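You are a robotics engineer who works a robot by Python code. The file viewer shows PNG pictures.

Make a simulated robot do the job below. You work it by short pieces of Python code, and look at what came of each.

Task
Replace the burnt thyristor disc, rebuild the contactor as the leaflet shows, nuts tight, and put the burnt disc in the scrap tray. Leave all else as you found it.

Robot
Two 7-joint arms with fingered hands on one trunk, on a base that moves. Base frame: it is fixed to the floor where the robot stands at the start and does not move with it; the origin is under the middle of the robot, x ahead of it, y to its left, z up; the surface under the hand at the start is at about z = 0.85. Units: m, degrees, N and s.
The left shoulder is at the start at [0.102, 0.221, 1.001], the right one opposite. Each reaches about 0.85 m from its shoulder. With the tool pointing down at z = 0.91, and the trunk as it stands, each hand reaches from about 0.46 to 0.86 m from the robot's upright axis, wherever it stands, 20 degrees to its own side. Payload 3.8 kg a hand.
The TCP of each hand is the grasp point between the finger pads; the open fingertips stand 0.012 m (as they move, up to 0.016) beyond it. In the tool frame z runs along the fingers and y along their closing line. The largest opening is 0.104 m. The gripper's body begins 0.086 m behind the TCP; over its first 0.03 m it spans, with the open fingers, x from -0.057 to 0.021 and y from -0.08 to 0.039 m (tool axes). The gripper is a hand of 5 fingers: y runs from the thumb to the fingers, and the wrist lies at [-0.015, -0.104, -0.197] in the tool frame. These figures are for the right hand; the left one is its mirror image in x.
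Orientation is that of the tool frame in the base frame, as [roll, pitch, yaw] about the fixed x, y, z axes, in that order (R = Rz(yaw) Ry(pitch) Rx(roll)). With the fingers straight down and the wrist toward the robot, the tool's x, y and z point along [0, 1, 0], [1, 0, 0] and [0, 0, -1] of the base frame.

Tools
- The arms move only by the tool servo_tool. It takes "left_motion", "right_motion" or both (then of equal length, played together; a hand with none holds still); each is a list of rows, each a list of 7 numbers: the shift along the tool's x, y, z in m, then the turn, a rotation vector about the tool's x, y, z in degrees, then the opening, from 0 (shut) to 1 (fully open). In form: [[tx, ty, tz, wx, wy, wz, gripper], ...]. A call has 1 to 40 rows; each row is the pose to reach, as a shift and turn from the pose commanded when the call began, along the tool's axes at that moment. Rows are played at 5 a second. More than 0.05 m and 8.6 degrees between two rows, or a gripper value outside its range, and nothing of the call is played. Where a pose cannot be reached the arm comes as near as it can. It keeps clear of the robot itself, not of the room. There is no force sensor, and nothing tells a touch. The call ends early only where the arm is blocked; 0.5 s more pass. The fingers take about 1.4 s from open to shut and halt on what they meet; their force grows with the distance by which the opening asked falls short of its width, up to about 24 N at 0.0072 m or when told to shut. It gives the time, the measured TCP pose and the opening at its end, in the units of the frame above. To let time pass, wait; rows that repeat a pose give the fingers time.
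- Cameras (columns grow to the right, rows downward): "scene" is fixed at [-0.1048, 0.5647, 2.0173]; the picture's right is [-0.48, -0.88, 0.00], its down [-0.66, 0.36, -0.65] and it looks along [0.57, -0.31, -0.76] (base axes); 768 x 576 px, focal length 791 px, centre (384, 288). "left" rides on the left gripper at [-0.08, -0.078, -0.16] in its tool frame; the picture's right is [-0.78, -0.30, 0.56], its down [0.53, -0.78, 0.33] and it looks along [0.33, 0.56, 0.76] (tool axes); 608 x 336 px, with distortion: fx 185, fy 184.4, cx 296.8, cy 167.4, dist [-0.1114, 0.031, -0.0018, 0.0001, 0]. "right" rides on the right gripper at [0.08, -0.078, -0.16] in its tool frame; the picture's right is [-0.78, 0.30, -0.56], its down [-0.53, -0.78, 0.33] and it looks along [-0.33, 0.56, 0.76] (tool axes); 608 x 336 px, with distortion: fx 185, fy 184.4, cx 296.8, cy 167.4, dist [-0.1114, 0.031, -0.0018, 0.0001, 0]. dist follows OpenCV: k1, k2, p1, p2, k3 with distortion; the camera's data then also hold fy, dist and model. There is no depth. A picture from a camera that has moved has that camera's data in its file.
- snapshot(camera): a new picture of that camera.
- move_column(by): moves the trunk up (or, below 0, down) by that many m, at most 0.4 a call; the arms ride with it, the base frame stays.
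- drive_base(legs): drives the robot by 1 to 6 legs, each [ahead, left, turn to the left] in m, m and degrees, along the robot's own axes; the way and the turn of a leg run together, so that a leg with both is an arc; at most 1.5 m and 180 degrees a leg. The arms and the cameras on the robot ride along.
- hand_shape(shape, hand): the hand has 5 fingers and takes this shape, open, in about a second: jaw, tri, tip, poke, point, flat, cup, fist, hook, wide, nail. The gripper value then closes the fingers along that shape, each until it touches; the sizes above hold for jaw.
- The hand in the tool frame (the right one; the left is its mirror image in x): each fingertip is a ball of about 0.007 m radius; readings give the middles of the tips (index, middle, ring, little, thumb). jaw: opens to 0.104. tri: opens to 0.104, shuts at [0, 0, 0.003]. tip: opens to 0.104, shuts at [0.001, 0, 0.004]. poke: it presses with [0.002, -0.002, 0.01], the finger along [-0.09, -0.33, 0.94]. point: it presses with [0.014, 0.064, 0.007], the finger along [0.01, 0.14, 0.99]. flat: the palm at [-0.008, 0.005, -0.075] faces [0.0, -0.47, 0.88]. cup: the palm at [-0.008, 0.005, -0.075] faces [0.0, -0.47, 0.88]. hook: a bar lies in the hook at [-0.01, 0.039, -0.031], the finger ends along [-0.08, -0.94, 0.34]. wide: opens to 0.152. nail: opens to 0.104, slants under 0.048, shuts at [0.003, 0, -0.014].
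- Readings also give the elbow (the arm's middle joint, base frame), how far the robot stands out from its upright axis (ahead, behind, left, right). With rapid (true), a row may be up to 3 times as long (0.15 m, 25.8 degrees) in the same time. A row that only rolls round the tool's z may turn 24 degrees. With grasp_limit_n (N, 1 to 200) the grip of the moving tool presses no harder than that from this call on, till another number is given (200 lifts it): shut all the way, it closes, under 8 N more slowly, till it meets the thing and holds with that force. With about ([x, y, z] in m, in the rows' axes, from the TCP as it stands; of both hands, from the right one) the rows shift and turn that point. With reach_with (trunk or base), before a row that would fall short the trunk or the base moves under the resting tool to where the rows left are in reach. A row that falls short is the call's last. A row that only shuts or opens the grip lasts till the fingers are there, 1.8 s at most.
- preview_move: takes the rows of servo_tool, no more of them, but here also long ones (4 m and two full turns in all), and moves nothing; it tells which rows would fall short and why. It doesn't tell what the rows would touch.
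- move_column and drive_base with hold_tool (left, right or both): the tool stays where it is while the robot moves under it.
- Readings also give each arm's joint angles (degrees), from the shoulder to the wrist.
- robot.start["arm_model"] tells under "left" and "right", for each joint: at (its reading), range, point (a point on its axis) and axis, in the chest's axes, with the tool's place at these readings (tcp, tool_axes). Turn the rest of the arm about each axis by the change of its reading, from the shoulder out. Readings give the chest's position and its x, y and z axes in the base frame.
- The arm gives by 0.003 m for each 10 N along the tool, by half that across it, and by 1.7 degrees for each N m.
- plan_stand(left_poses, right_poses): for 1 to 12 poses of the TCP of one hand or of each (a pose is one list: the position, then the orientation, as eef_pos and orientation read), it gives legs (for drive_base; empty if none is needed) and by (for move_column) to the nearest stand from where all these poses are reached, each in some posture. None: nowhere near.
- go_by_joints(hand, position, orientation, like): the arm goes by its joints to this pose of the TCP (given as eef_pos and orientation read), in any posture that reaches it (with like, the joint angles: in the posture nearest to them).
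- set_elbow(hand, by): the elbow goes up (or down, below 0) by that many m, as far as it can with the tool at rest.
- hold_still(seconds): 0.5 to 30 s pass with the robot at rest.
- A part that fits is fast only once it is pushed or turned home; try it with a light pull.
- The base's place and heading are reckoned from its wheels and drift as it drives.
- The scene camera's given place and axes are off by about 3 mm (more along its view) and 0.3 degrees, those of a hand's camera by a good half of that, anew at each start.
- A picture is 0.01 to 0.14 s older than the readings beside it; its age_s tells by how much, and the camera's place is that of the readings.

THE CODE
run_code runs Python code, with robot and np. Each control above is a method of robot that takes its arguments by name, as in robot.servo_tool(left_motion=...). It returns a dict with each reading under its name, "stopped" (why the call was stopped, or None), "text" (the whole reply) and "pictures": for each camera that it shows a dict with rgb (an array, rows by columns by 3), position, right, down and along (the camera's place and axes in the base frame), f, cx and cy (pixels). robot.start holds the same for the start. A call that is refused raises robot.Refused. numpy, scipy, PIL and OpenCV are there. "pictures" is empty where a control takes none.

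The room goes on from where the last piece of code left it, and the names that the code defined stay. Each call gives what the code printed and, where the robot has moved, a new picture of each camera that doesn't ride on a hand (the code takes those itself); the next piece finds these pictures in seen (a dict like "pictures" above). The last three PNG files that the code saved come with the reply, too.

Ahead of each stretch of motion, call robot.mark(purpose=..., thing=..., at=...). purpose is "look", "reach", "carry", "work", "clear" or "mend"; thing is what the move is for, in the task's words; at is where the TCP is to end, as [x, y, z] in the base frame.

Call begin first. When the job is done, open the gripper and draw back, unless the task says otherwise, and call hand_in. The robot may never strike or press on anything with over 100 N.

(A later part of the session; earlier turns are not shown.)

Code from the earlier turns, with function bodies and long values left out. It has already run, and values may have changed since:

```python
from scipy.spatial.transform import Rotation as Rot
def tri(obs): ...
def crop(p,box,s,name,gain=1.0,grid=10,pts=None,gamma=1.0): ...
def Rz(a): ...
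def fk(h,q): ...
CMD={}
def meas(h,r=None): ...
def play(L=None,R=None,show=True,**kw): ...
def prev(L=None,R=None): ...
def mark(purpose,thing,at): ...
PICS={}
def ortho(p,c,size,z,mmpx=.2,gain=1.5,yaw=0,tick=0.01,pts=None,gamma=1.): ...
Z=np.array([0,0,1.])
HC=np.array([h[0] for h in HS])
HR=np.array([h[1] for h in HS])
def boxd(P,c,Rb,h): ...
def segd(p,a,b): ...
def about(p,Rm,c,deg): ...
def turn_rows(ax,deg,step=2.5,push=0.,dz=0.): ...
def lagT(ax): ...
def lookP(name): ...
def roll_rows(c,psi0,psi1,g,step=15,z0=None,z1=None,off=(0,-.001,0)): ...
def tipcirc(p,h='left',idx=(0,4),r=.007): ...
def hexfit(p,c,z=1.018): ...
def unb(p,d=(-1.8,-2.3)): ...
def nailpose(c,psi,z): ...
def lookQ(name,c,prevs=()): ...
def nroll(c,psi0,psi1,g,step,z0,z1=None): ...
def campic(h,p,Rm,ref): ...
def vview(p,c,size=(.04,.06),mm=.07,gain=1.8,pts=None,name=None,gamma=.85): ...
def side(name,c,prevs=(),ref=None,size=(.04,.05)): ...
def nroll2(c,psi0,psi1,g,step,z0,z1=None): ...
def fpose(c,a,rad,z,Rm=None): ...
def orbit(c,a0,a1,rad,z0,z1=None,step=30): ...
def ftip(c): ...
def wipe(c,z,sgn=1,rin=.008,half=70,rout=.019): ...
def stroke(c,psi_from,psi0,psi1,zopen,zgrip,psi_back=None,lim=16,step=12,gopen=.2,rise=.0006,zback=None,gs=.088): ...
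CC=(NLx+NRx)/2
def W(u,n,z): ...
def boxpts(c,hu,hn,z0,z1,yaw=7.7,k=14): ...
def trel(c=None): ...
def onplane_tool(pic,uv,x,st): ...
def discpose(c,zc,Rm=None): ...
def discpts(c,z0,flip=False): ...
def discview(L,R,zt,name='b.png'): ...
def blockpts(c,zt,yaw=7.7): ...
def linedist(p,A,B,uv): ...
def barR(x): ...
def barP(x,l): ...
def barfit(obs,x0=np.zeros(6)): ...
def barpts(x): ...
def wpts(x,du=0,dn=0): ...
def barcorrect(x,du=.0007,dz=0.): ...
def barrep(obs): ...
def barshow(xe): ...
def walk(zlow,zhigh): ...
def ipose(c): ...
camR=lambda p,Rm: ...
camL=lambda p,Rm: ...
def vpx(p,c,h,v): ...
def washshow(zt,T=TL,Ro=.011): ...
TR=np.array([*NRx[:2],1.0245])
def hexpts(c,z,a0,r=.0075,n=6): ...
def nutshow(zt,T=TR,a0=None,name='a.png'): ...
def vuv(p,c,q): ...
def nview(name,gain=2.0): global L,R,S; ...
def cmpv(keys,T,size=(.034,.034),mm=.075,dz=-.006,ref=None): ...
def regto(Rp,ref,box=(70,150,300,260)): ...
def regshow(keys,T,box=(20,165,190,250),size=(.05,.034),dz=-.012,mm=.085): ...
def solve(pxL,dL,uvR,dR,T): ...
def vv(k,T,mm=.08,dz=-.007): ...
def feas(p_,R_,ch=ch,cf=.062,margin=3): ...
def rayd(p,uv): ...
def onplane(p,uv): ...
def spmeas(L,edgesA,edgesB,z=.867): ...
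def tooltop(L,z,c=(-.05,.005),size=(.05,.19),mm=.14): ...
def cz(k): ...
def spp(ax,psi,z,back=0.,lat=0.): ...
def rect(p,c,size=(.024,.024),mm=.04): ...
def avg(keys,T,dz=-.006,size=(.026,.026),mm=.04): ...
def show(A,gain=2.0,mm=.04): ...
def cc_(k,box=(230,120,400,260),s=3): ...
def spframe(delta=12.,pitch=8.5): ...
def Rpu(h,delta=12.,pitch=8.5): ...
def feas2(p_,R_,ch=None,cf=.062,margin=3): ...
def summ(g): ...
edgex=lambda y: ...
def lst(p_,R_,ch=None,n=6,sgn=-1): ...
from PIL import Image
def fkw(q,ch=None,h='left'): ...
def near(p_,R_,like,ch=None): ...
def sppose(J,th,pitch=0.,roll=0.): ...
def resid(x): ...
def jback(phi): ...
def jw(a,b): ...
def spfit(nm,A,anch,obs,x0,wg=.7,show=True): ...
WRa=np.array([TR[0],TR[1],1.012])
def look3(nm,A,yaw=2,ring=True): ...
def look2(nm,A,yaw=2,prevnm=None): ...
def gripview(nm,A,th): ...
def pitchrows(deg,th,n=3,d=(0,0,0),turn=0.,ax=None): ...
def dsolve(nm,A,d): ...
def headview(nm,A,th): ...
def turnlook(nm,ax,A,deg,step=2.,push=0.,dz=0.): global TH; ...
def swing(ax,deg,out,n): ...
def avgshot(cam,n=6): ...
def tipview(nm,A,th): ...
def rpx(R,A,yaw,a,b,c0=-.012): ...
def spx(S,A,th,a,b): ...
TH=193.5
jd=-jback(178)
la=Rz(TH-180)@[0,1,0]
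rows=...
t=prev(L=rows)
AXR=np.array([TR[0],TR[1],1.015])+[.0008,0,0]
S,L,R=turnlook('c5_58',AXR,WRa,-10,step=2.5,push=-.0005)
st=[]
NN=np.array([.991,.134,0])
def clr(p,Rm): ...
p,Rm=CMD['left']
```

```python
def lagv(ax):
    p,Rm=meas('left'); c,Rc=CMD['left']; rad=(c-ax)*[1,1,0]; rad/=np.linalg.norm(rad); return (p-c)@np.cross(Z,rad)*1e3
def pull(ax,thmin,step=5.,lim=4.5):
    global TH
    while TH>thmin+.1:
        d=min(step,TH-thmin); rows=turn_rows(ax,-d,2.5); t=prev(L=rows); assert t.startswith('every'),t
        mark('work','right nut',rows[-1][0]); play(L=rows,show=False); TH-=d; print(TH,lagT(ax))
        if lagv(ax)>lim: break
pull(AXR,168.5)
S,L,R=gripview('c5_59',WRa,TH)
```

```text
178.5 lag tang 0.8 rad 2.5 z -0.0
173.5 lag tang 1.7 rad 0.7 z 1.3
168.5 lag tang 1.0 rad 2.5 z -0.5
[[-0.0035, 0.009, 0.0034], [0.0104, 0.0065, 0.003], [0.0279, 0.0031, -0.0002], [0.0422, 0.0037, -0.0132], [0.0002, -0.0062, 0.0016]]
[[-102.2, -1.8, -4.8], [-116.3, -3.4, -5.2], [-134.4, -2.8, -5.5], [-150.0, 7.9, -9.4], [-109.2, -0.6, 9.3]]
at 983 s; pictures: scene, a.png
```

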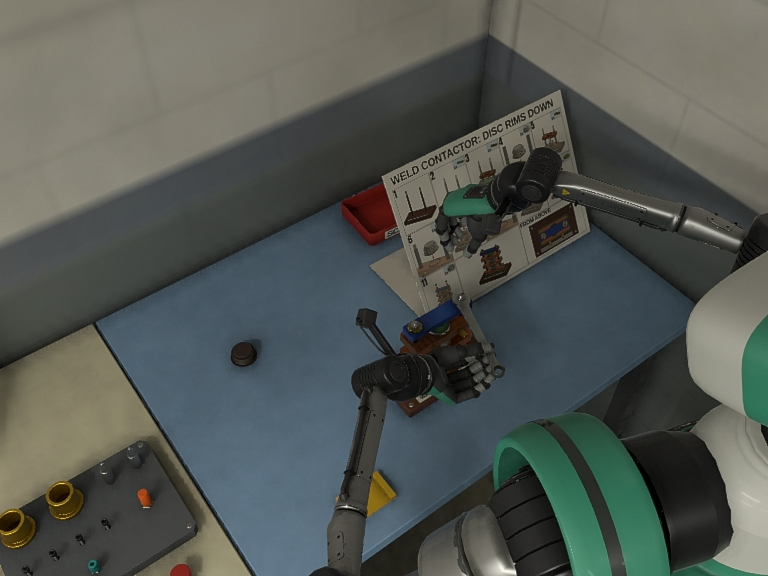

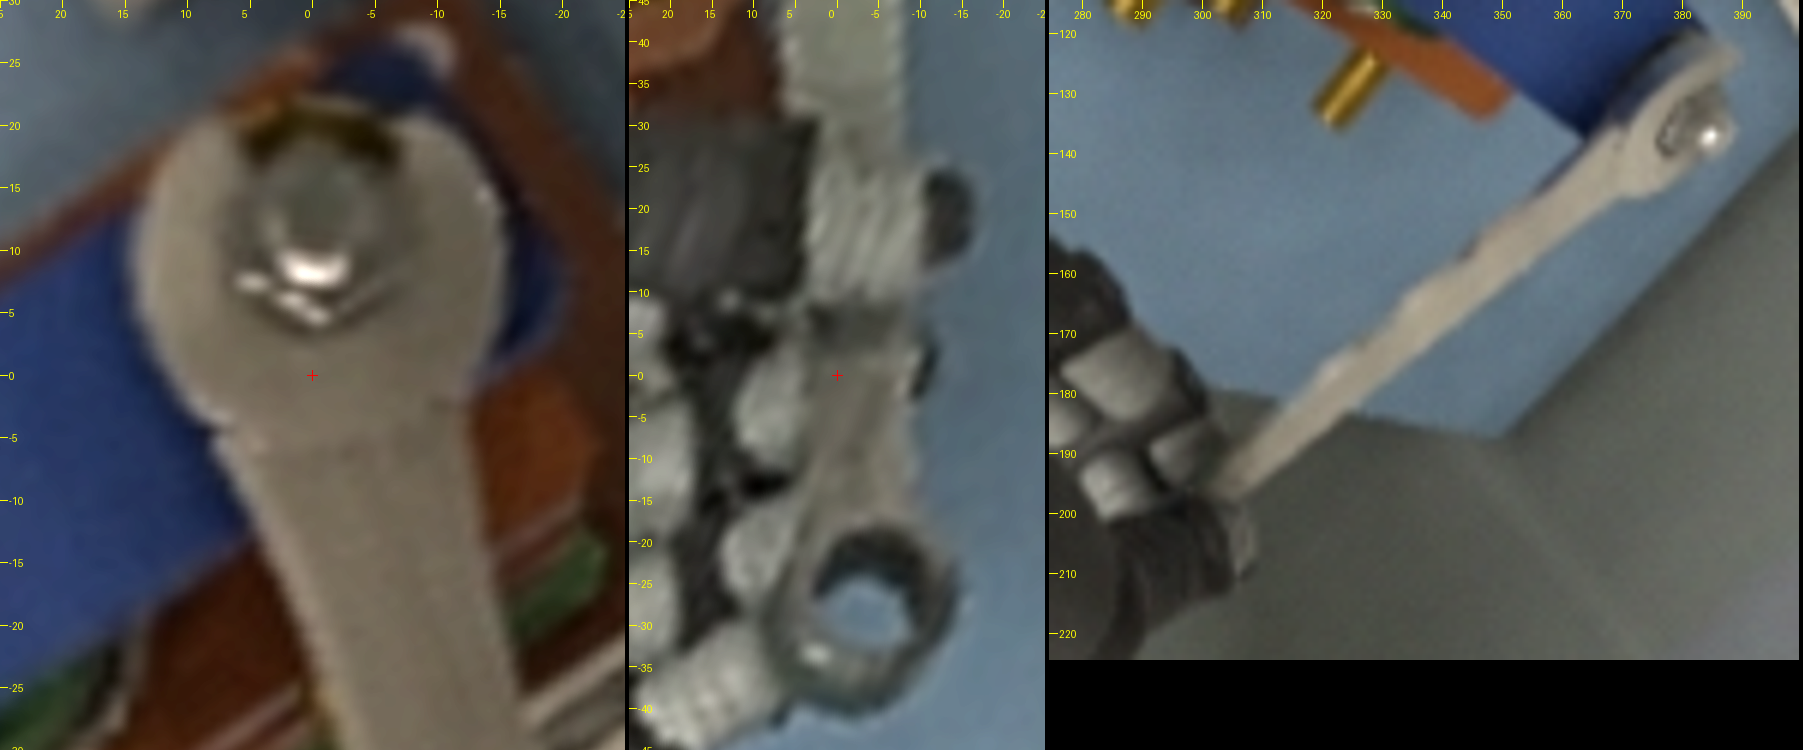

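```python
pull(AXR,158.5)
S,L,R=gripview('c5_60',WRa,TH)
Image.fromarray(L['rgb']).resize((1216,672),Image.LANCZOS).save('l.png')
Image.fromarray(R['rgb']).resize((1216,672),Image.LANCZOS).save('r.png')
print(clr(*meas('left')))
```

```text
163.5 lag tang 3.5 rad 2.3 z -0.1
158.5 lag tang 2.7 rad 3.0 z 0.9
[[-0.0035, 0.009, 0.0034], [0.0104, 0.0065, 0.003], [0.0281, 0.0042, -0.0004], [0.0422, 0.0037, -0.0132], [0.0002, -0.0062, 0.0016]]
[[-102.8, -3.4, -3.4], [-116.9, -5.1, -3.8], [-135.0, -4.3, -5.2], [-150.5, 6.4, -7.9], [-109.8, -2.2, 10.7]]
(15, 14)
at 985 s; pictures: scene, a.png, l.png, r.png
```

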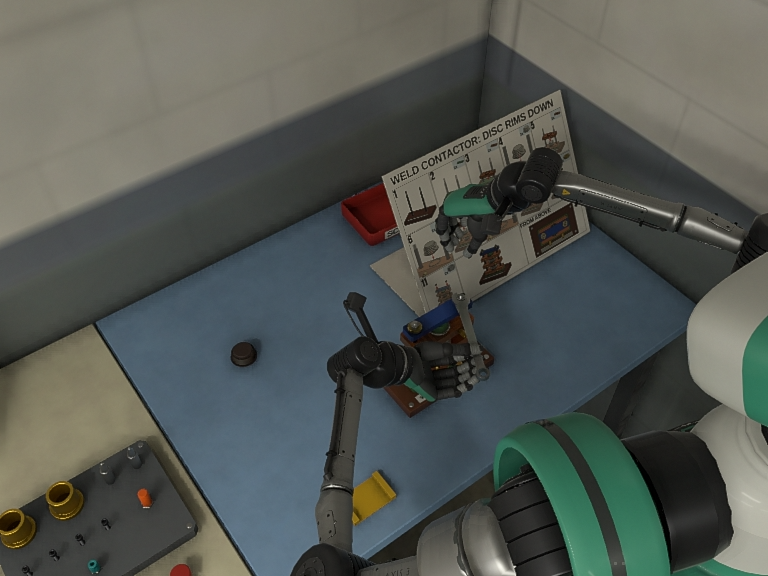

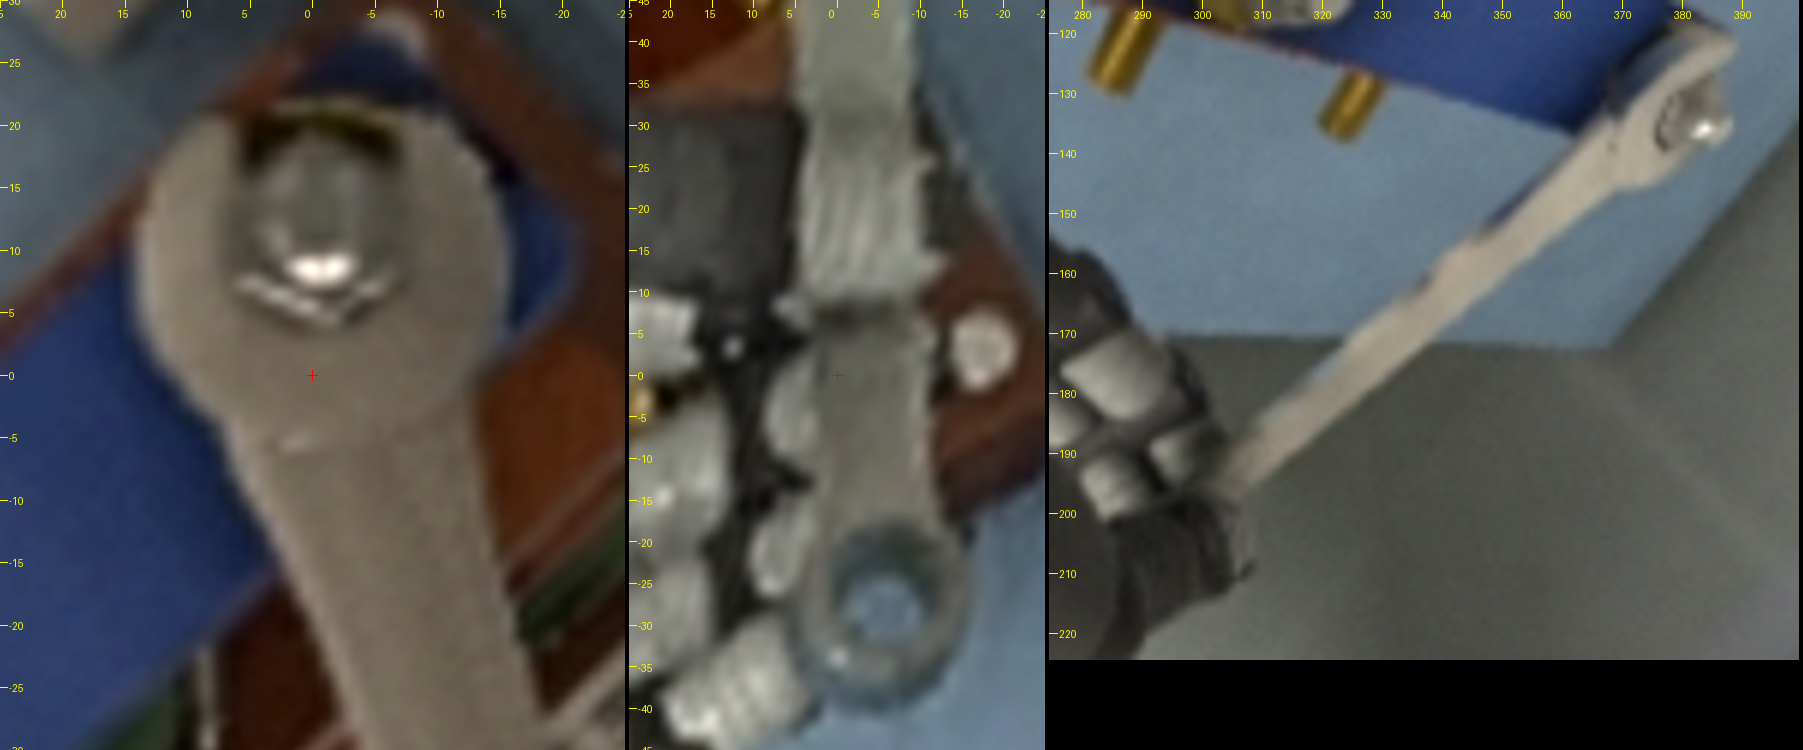

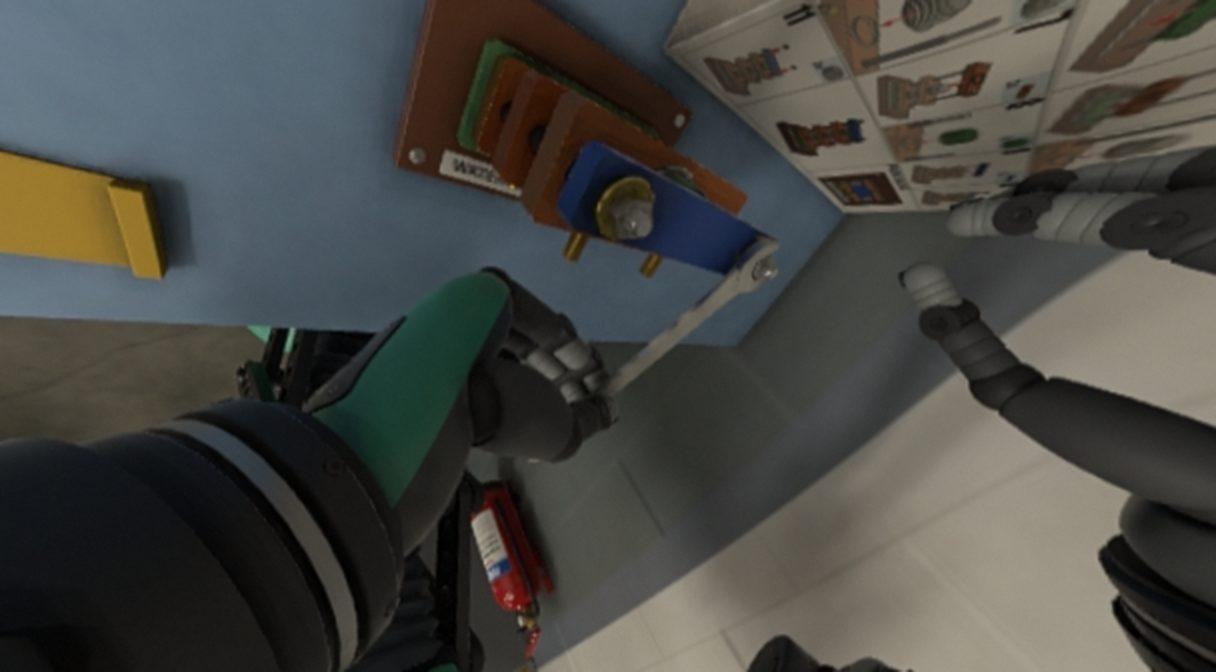

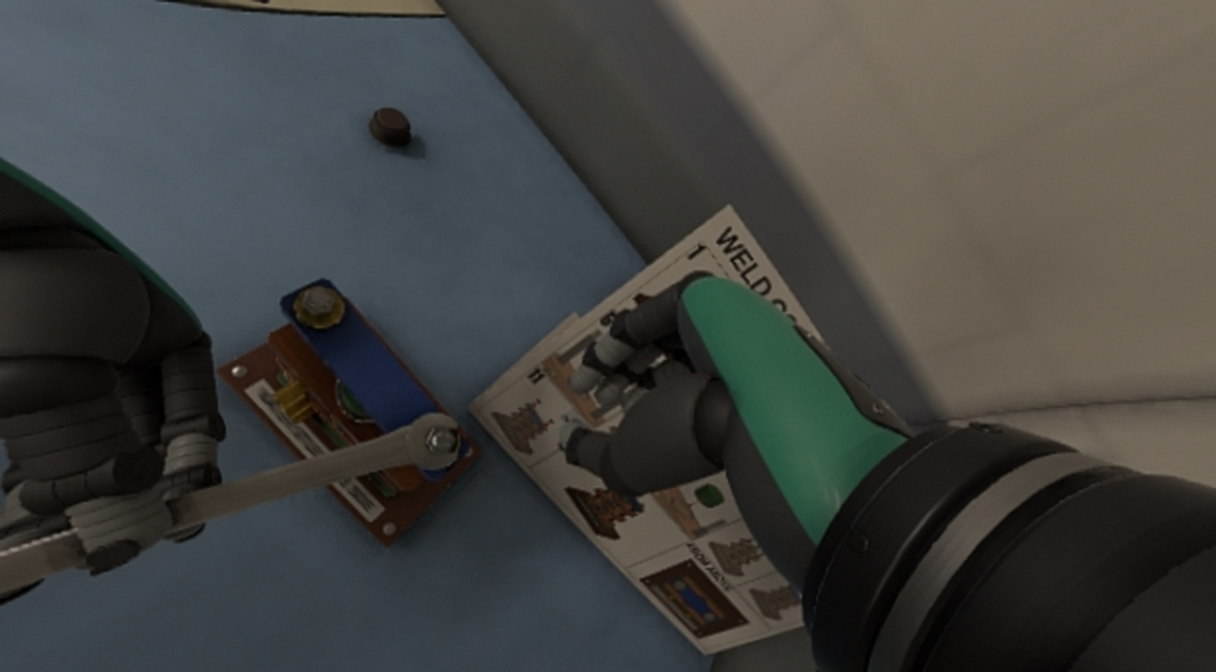

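```python
pull(AXR,152.5,step=3.)
S,L,R=gripview('c5_61',WRa,TH)
Image.fromarray(R['rgb']).resize((1216,672),Image.LANCZOS).save('r.png')
print(clr(*meas('left')))
p,Rm=CMD['left']; p0,R0=about(p,Rm,AXR,4); p0=p0+jback(TH+5-15)*.015
print([clr(*about(p0,R0,AXR,a)) for a in (0,5)])
print(prev(L=[(*about(p0,R0,AXR,a),0.) for a in np.arange(0,76,3.)])[:300])
```

```text
155.5 lag tang 3.2 rad 2.4 z 1.1
152.5 lag tang 2.6 rad 1.3 z 1.2
[[-0.0035, 0.009, 0.0034], [0.0104, 0.0065, 0.003], [0.0281, 0.0042, -0.0004], [0.0422, 0.0037, -0.0132], [0.0011, -0.0057, 0.0006]]
[[-101.2, -3.3, -3.1], [-115.2, -4.9, -3.5], [-133.3, -3.9, -4.8], [-148.8, 6.8, -7.5], [-109.0, -1.2, 10.3]]
(3, 14)
[(22, 14), (28, 13)]
left hand would fall short: row 23, 24, 25, 26 (row 23: the arm would meet the robot's body; short by 0.005 m and 3.0 degrees; another posture of the arm reaches the last pose; with reach_with the robot looks for a place from which the rows are in reach)
left fingertips at the last pose, as now bent
at 986 s; pictures: scene, a.png, r.png
```

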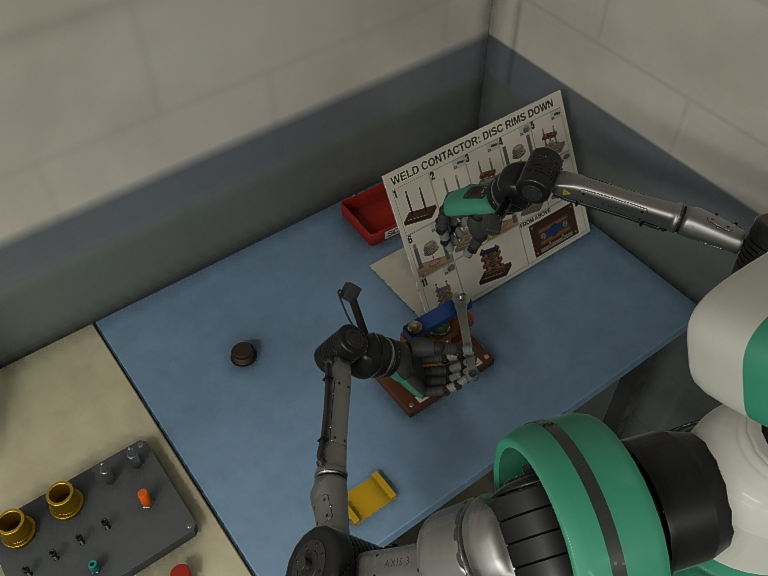

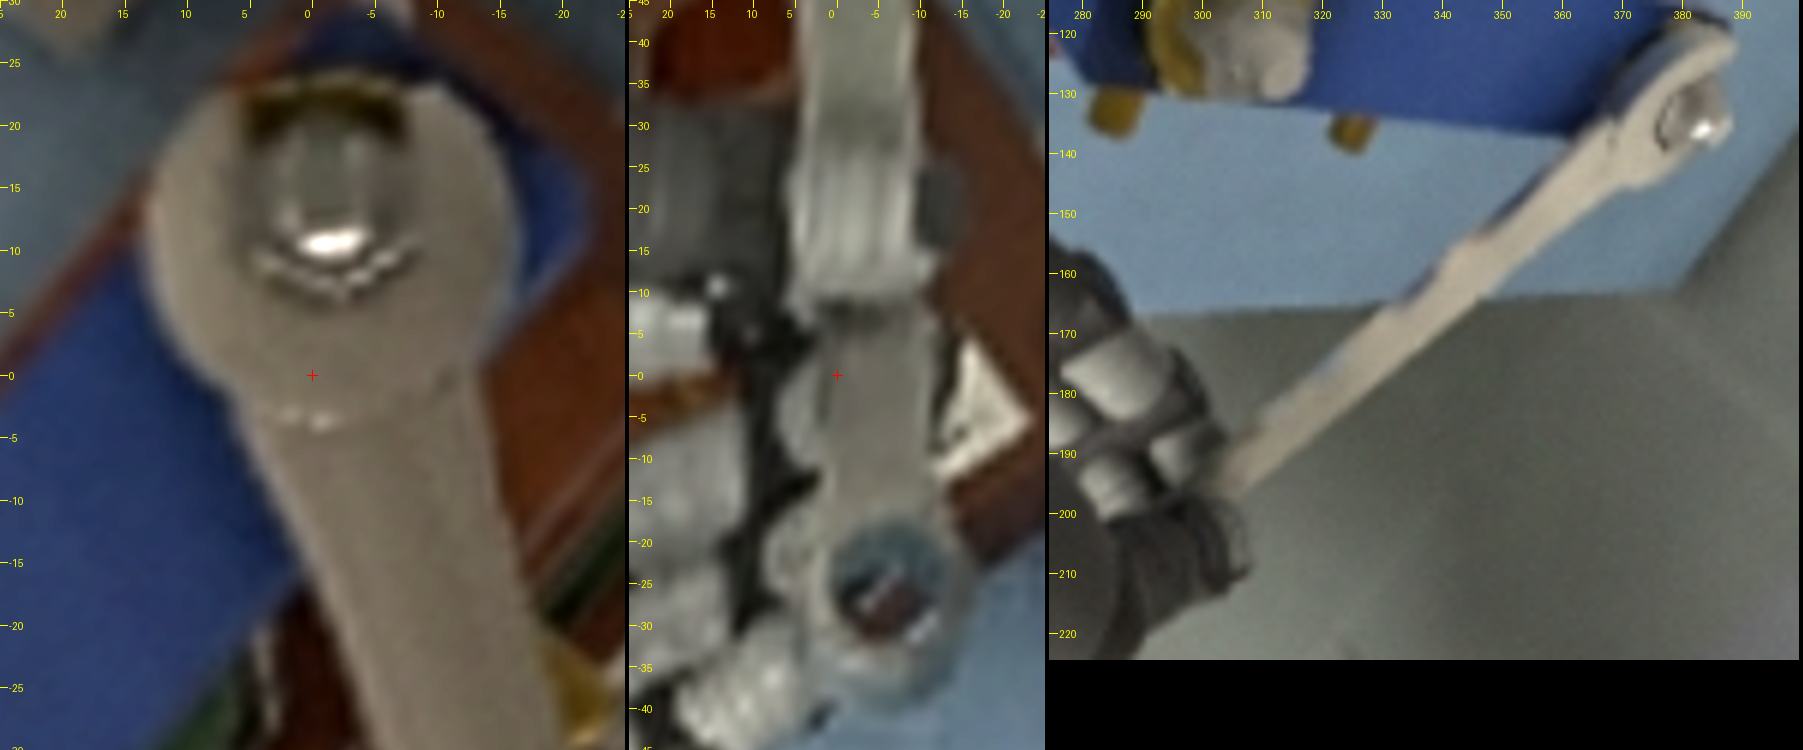

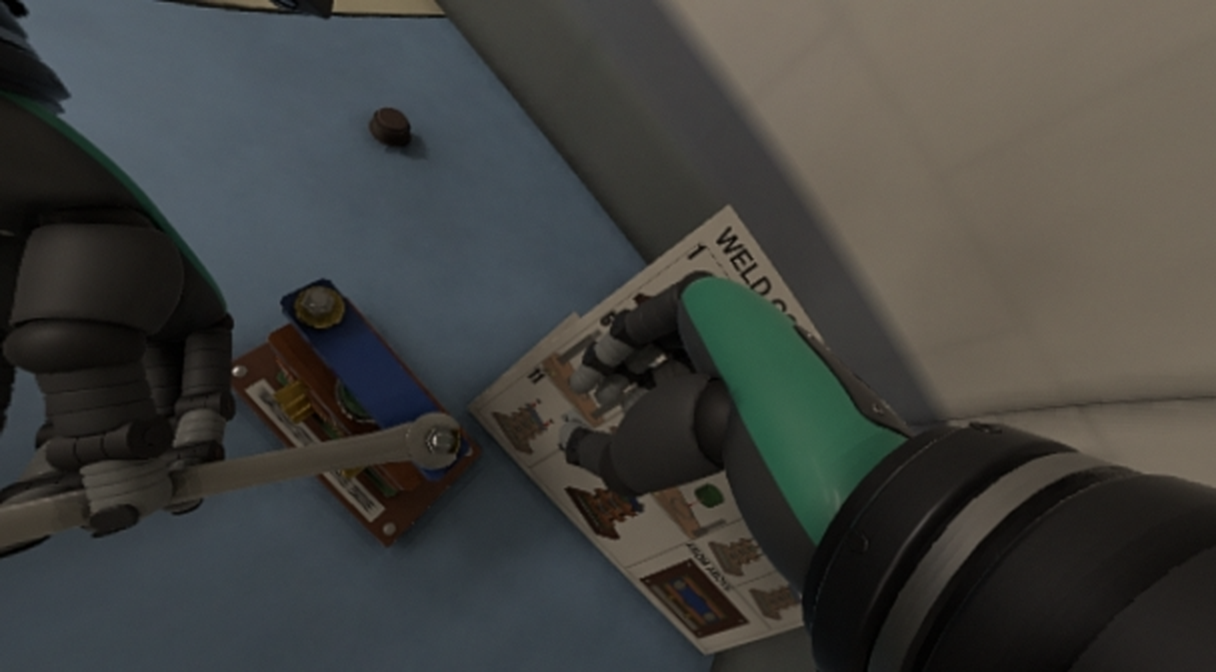

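```python
ortho(R,(.51,.13),(.10,.14),.985,mmpx=.14,gain=2.6,yaw=7.7,tick=.01).save('a.png')
```

```text
at 986 s; pictures: a.png
```

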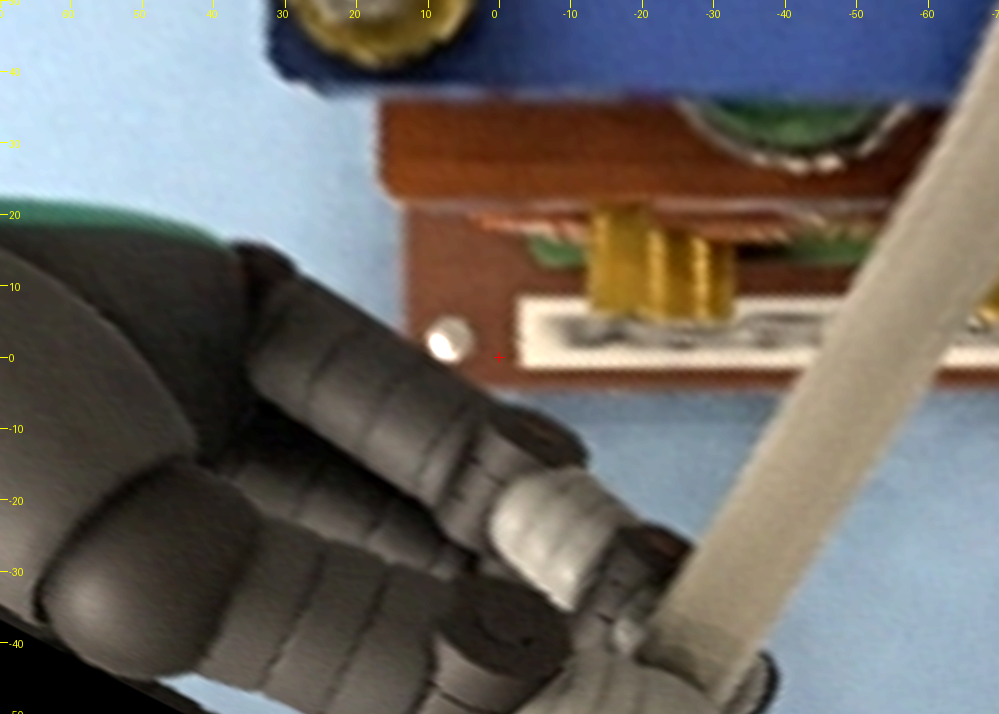

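```python
pull(AXR,147.5,step=2.5)
S,L,R=gripview('c5_62',WRa,TH)
ortho(R,(.51,.13),(.10,.14),.985,mmpx=.2,gain=2.6,yaw=7.7,tick=.01).save('b.png')
```

```text
150.0 lag tang 3.2 rad 1.2 z 0.8
147.5 lag tang 4.7 rad 1.9 z 1.2
[[-0.0035, 0.009, 0.0034], [0.0104, 0.0065, 0.003], [0.0281, 0.0042, -0.0004], [0.0422, 0.0037, -0.0132], [0.0011, -0.0057, 0.0006]]
[[-101.9, -5.3, -3.1], [-115.9, -6.9, -3.5], [-134.0, -6.0, -4.8], [-149.5, 4.7, -7.5], [-109.7, -3.2, 10.3]]
at 988 s; pictures: scene, a.png, b.png
```

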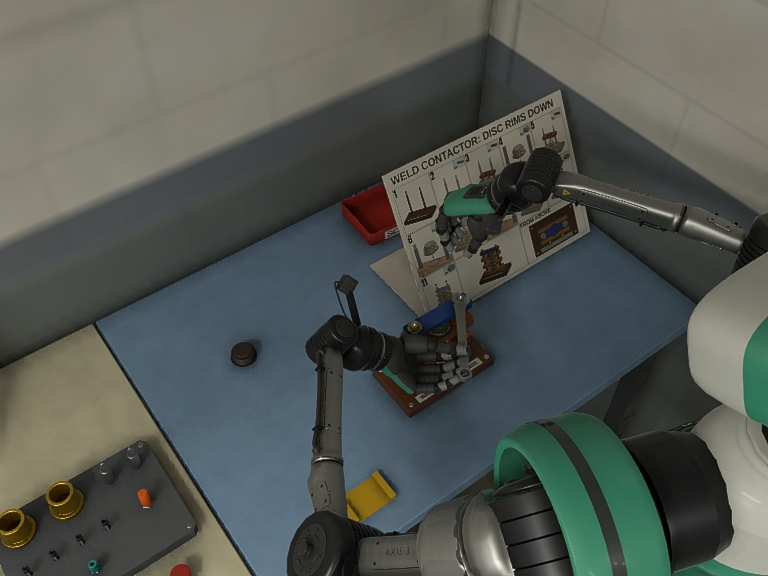

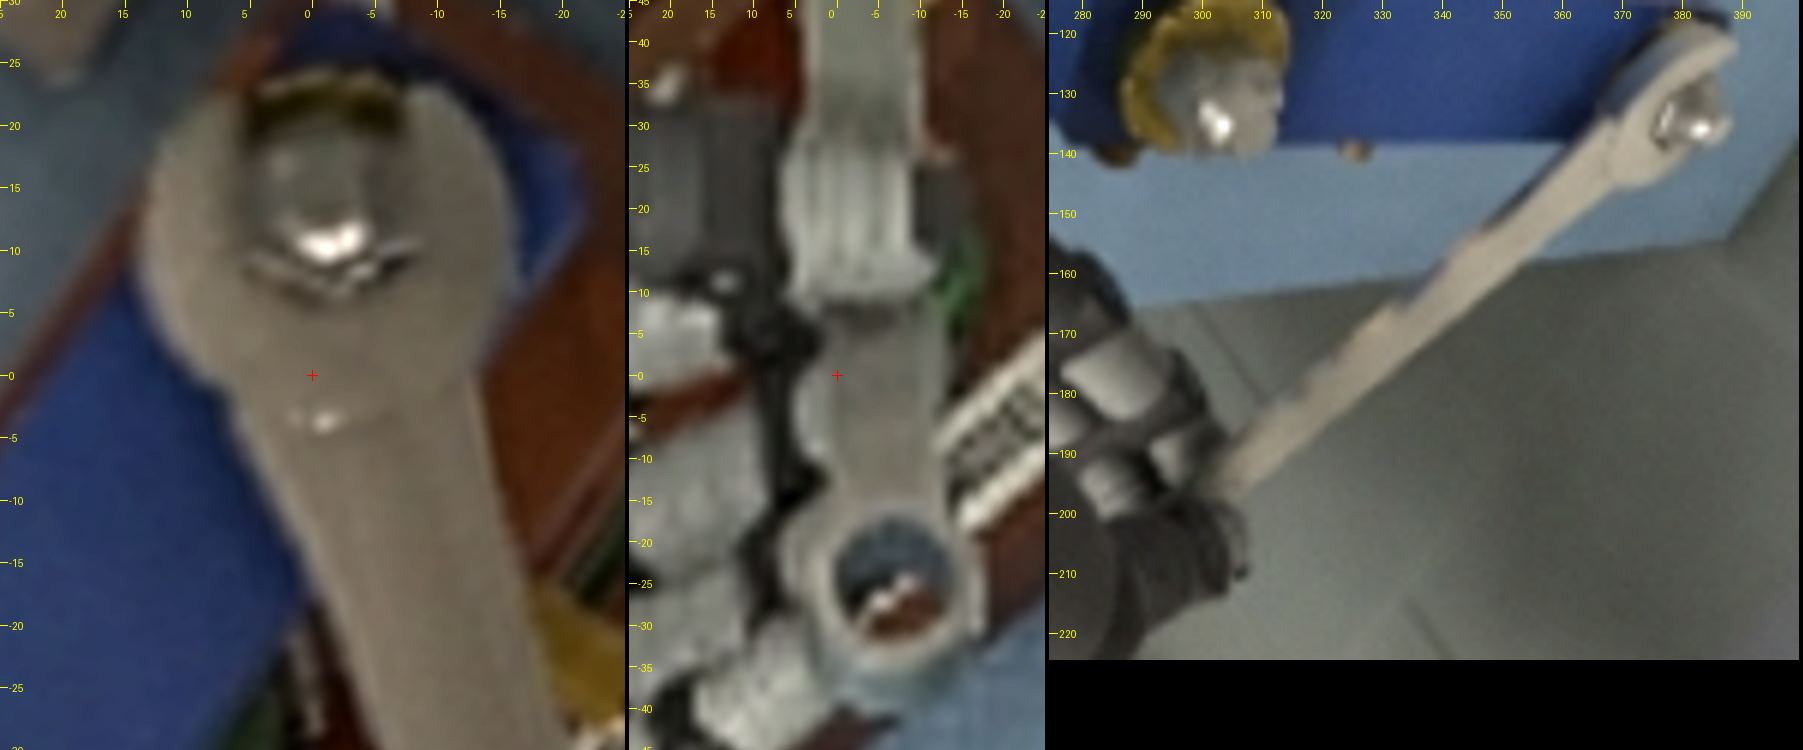

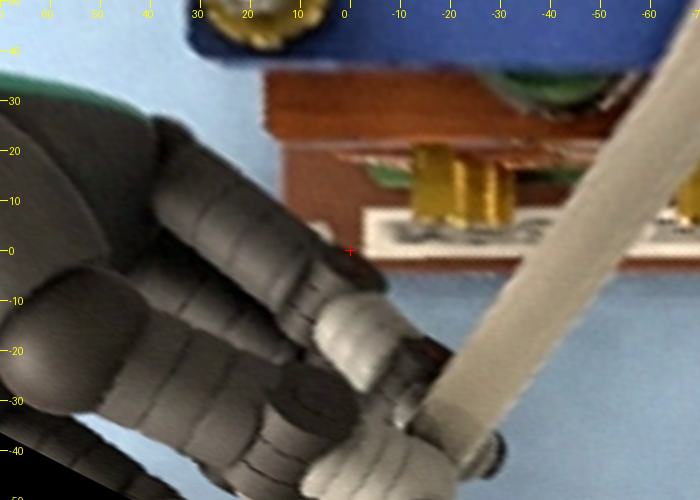

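```python
rows=turn_rows(AXR,4.5,2.3); p,Rm=rows[-1][:2]; jb=jback(138)
for s_ in (.2,.5,.8,1.): rows.append((p+jb*.0142*s_,Rm,0.))
t=prev(L=rows); assert t.startswith('every'),t
mark('work','right nut',rows[-1][0])
play(L=rows); TH=153.; print(lagT(AXR))
S,L,R=tipview('c5_63',WRa,TH)
```

```text
left t=989.2 p=[0.4656 0.1125 1.0154] o=[-88.2  11.5 160.5] w=0.0004 q=[15, 42, -23, 91, 98, -75, 86] | err mm [-1.1  0.9 -0.3] deg [ 0.1 -0.1  0.1]
lag tang -0.2 rad 1.4 z -0.3
[[-0.0035, 0.009, 0.0034], [0.0104, 0.0065, 0.003], [0.0281, 0.0042, -0.0004], [0.0422, 0.0037, -0.0132], [0.0011, -0.0057, 0.0006]]
at 989 s; pictures: scene, a.png
```

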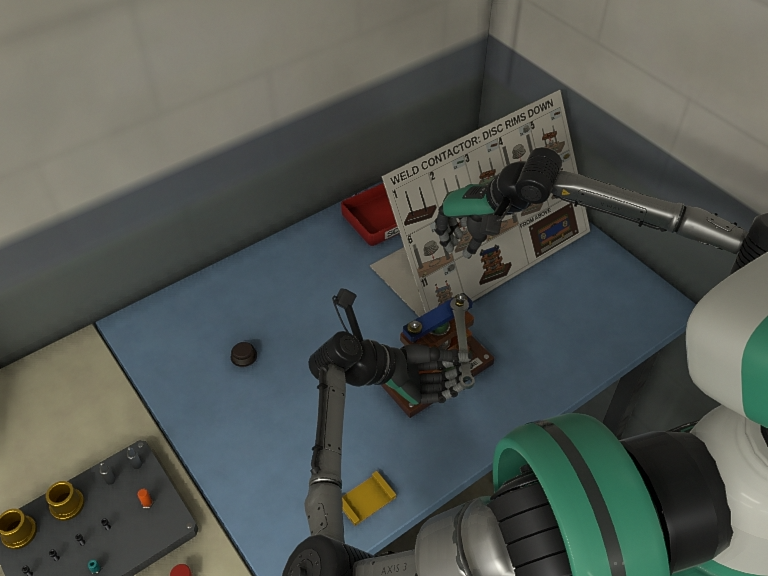

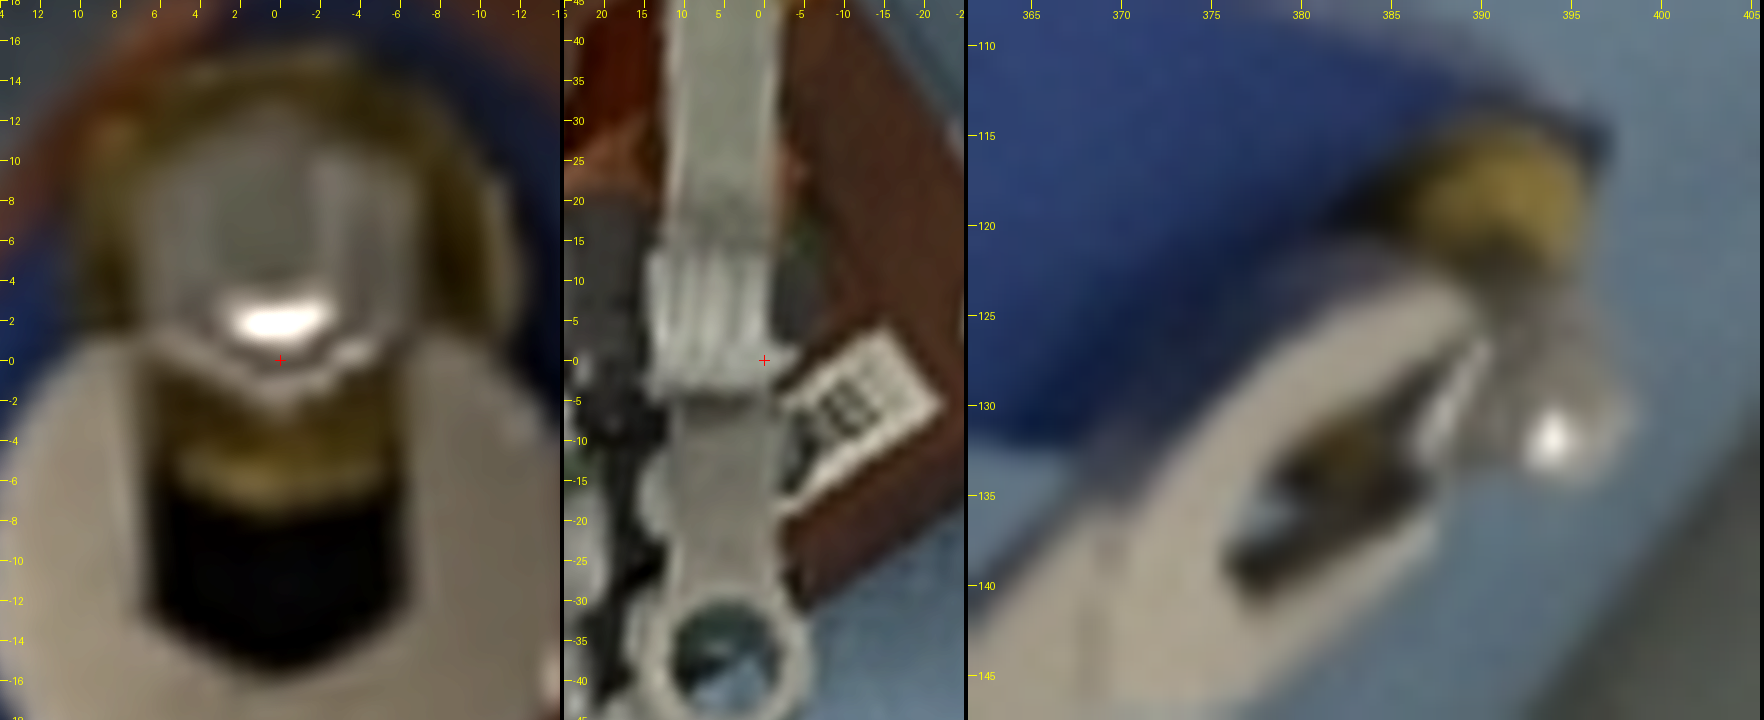

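```python
rows=[(CMD['left'][0]+jback(138)*.0018,CMD['left'][1],0.)]
p,Rm=rows[0][:2]; w=np.array([.5,1,1,1,1,1,.5]); s=np.cumsum(w)/w.sum()
rows+=[(*about(p,Rm,AXR,32*a),0.) for a in s]
t=prev(L=rows); assert t.startswith('every'),t
mark('work','right nut',rows[-1][0])
play(L=rows); TH+=32
S,L,R=tipview('c5_64',WRa,TH)
```

```text
left t=991.3 p=[0.4466 0.0488 1.0156] o=[ -88.1   11.5 -167.7] w=0.0004 q=[-3, 42, -24, 118, 63, -43, 133] | err mm [-1.7  1.  -0.1] deg [ 0.1 -0.1 -0.1]
[[-0.0035, 0.009, 0.0034], [0.0104, 0.0065, 0.003], [0.0281, 0.0042, -0.0004], [0.0422, 0.0037, -0.0132], [0.0011, -0.0057, 0.0006]]
at 991 s; pictures: scene, a.png
```

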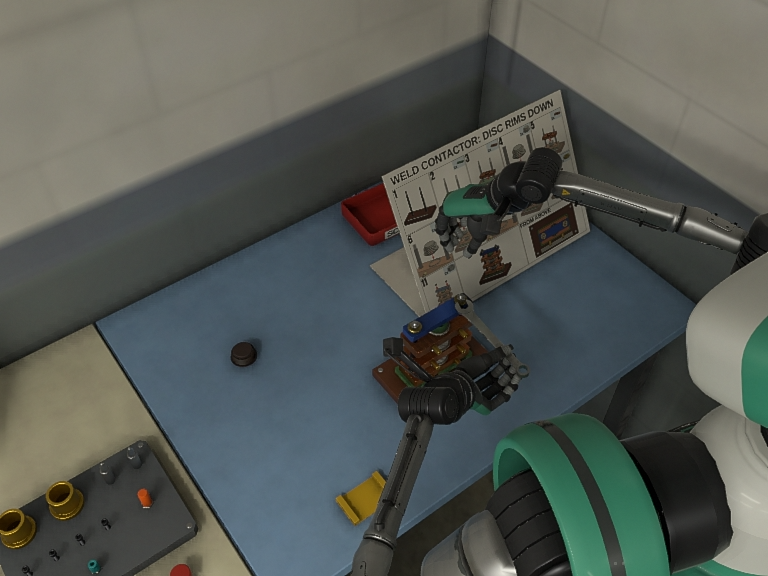

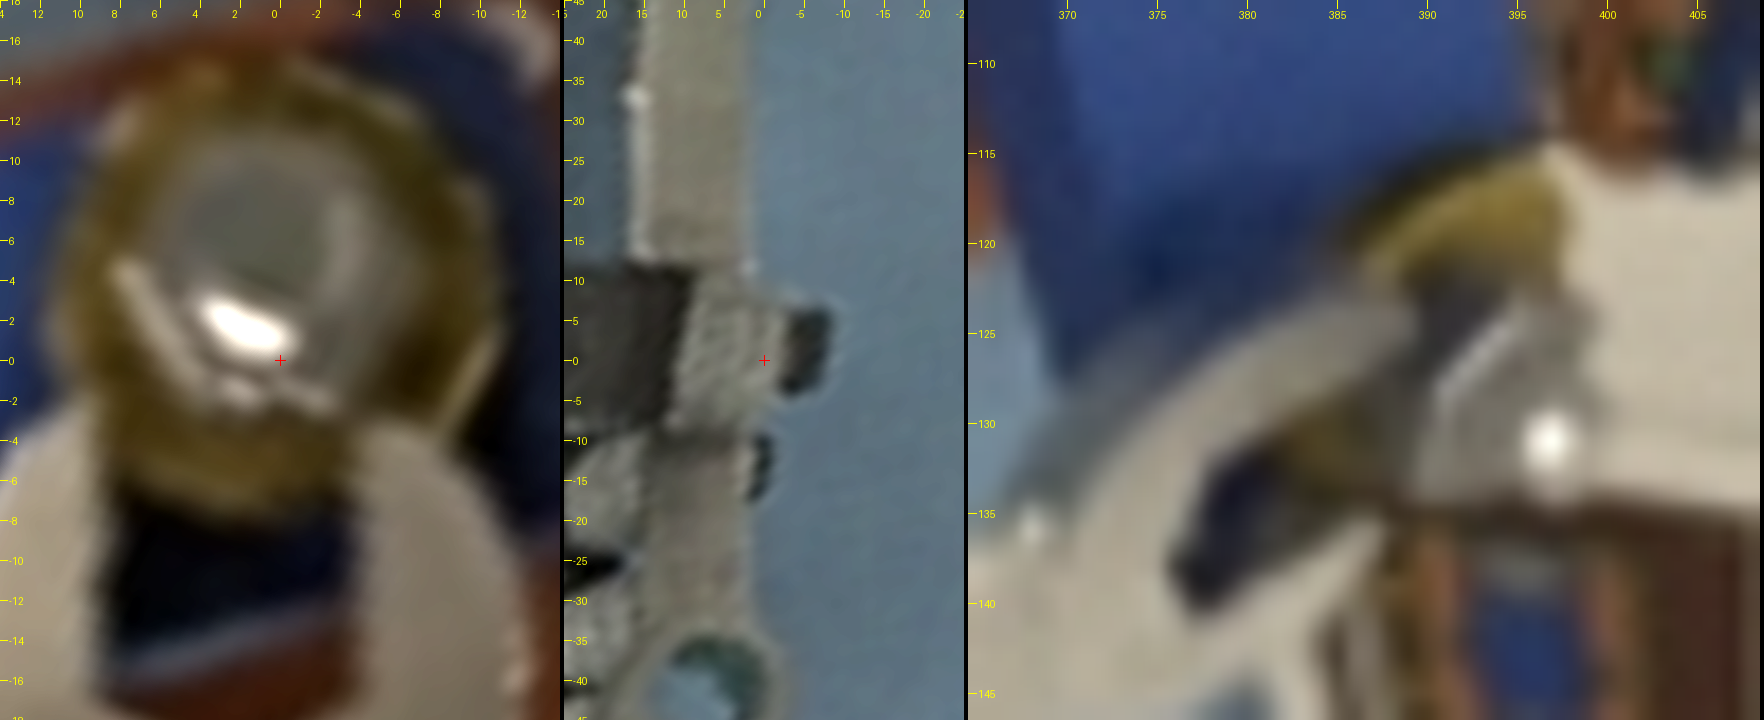

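```python
p,Rm=CMD['left']; jd=-jback(TH-15); lat=np.cross(Z,jd)
rows=[(*about(p-lat*.0033*min(1,.3+a)+jd*.0022*a,Rm,AXR,30*a),0.) for a in s]
t=prev(L=rows); assert t.startswith('every'),t
mark('work','right nut',rows[-1][0])
play(L=rows); TH+=30
S,L,R=headview('c5_65',WRa,TH); S,L,R=tipview('c5_65',WRa,213)
```

```text
left t=993.2 p=[ 0.4675 -0.015   1.0154] o=[ -88.2   11.4 -137.9] w=0.0004 q=[-13, 2, -24, 118, 2, -50, 160] | err mm [-1.8  0.1 -0.3] deg [ 0.1  0.1 -0.3]
[[-0.0035, 0.009, 0.0034], [0.0104, 0.0065, 0.003], [0.0281, 0.0042, -0.0004], [0.0422, 0.0037, -0.0132], [0.0011, -0.0057, 0.0006]]
[[-115.5, 1.6, -4.6], [-129.6, 0.4, -4.9], [-147.7, 1.6, -6.3], [-163.0, 12.6, -9.0], [-123.3, 4.0, 8.8]]
[[-0.0035, 0.009, 0.0034], [0.0104, 0.0065, 0.003], [0.0281, 0.0042, -0.0004], [0.0422, 0.0037, -0.0132], [0.0011, -0.0057, 0.0006]]
at 993 s; pictures: scene, b.png, a.png
```

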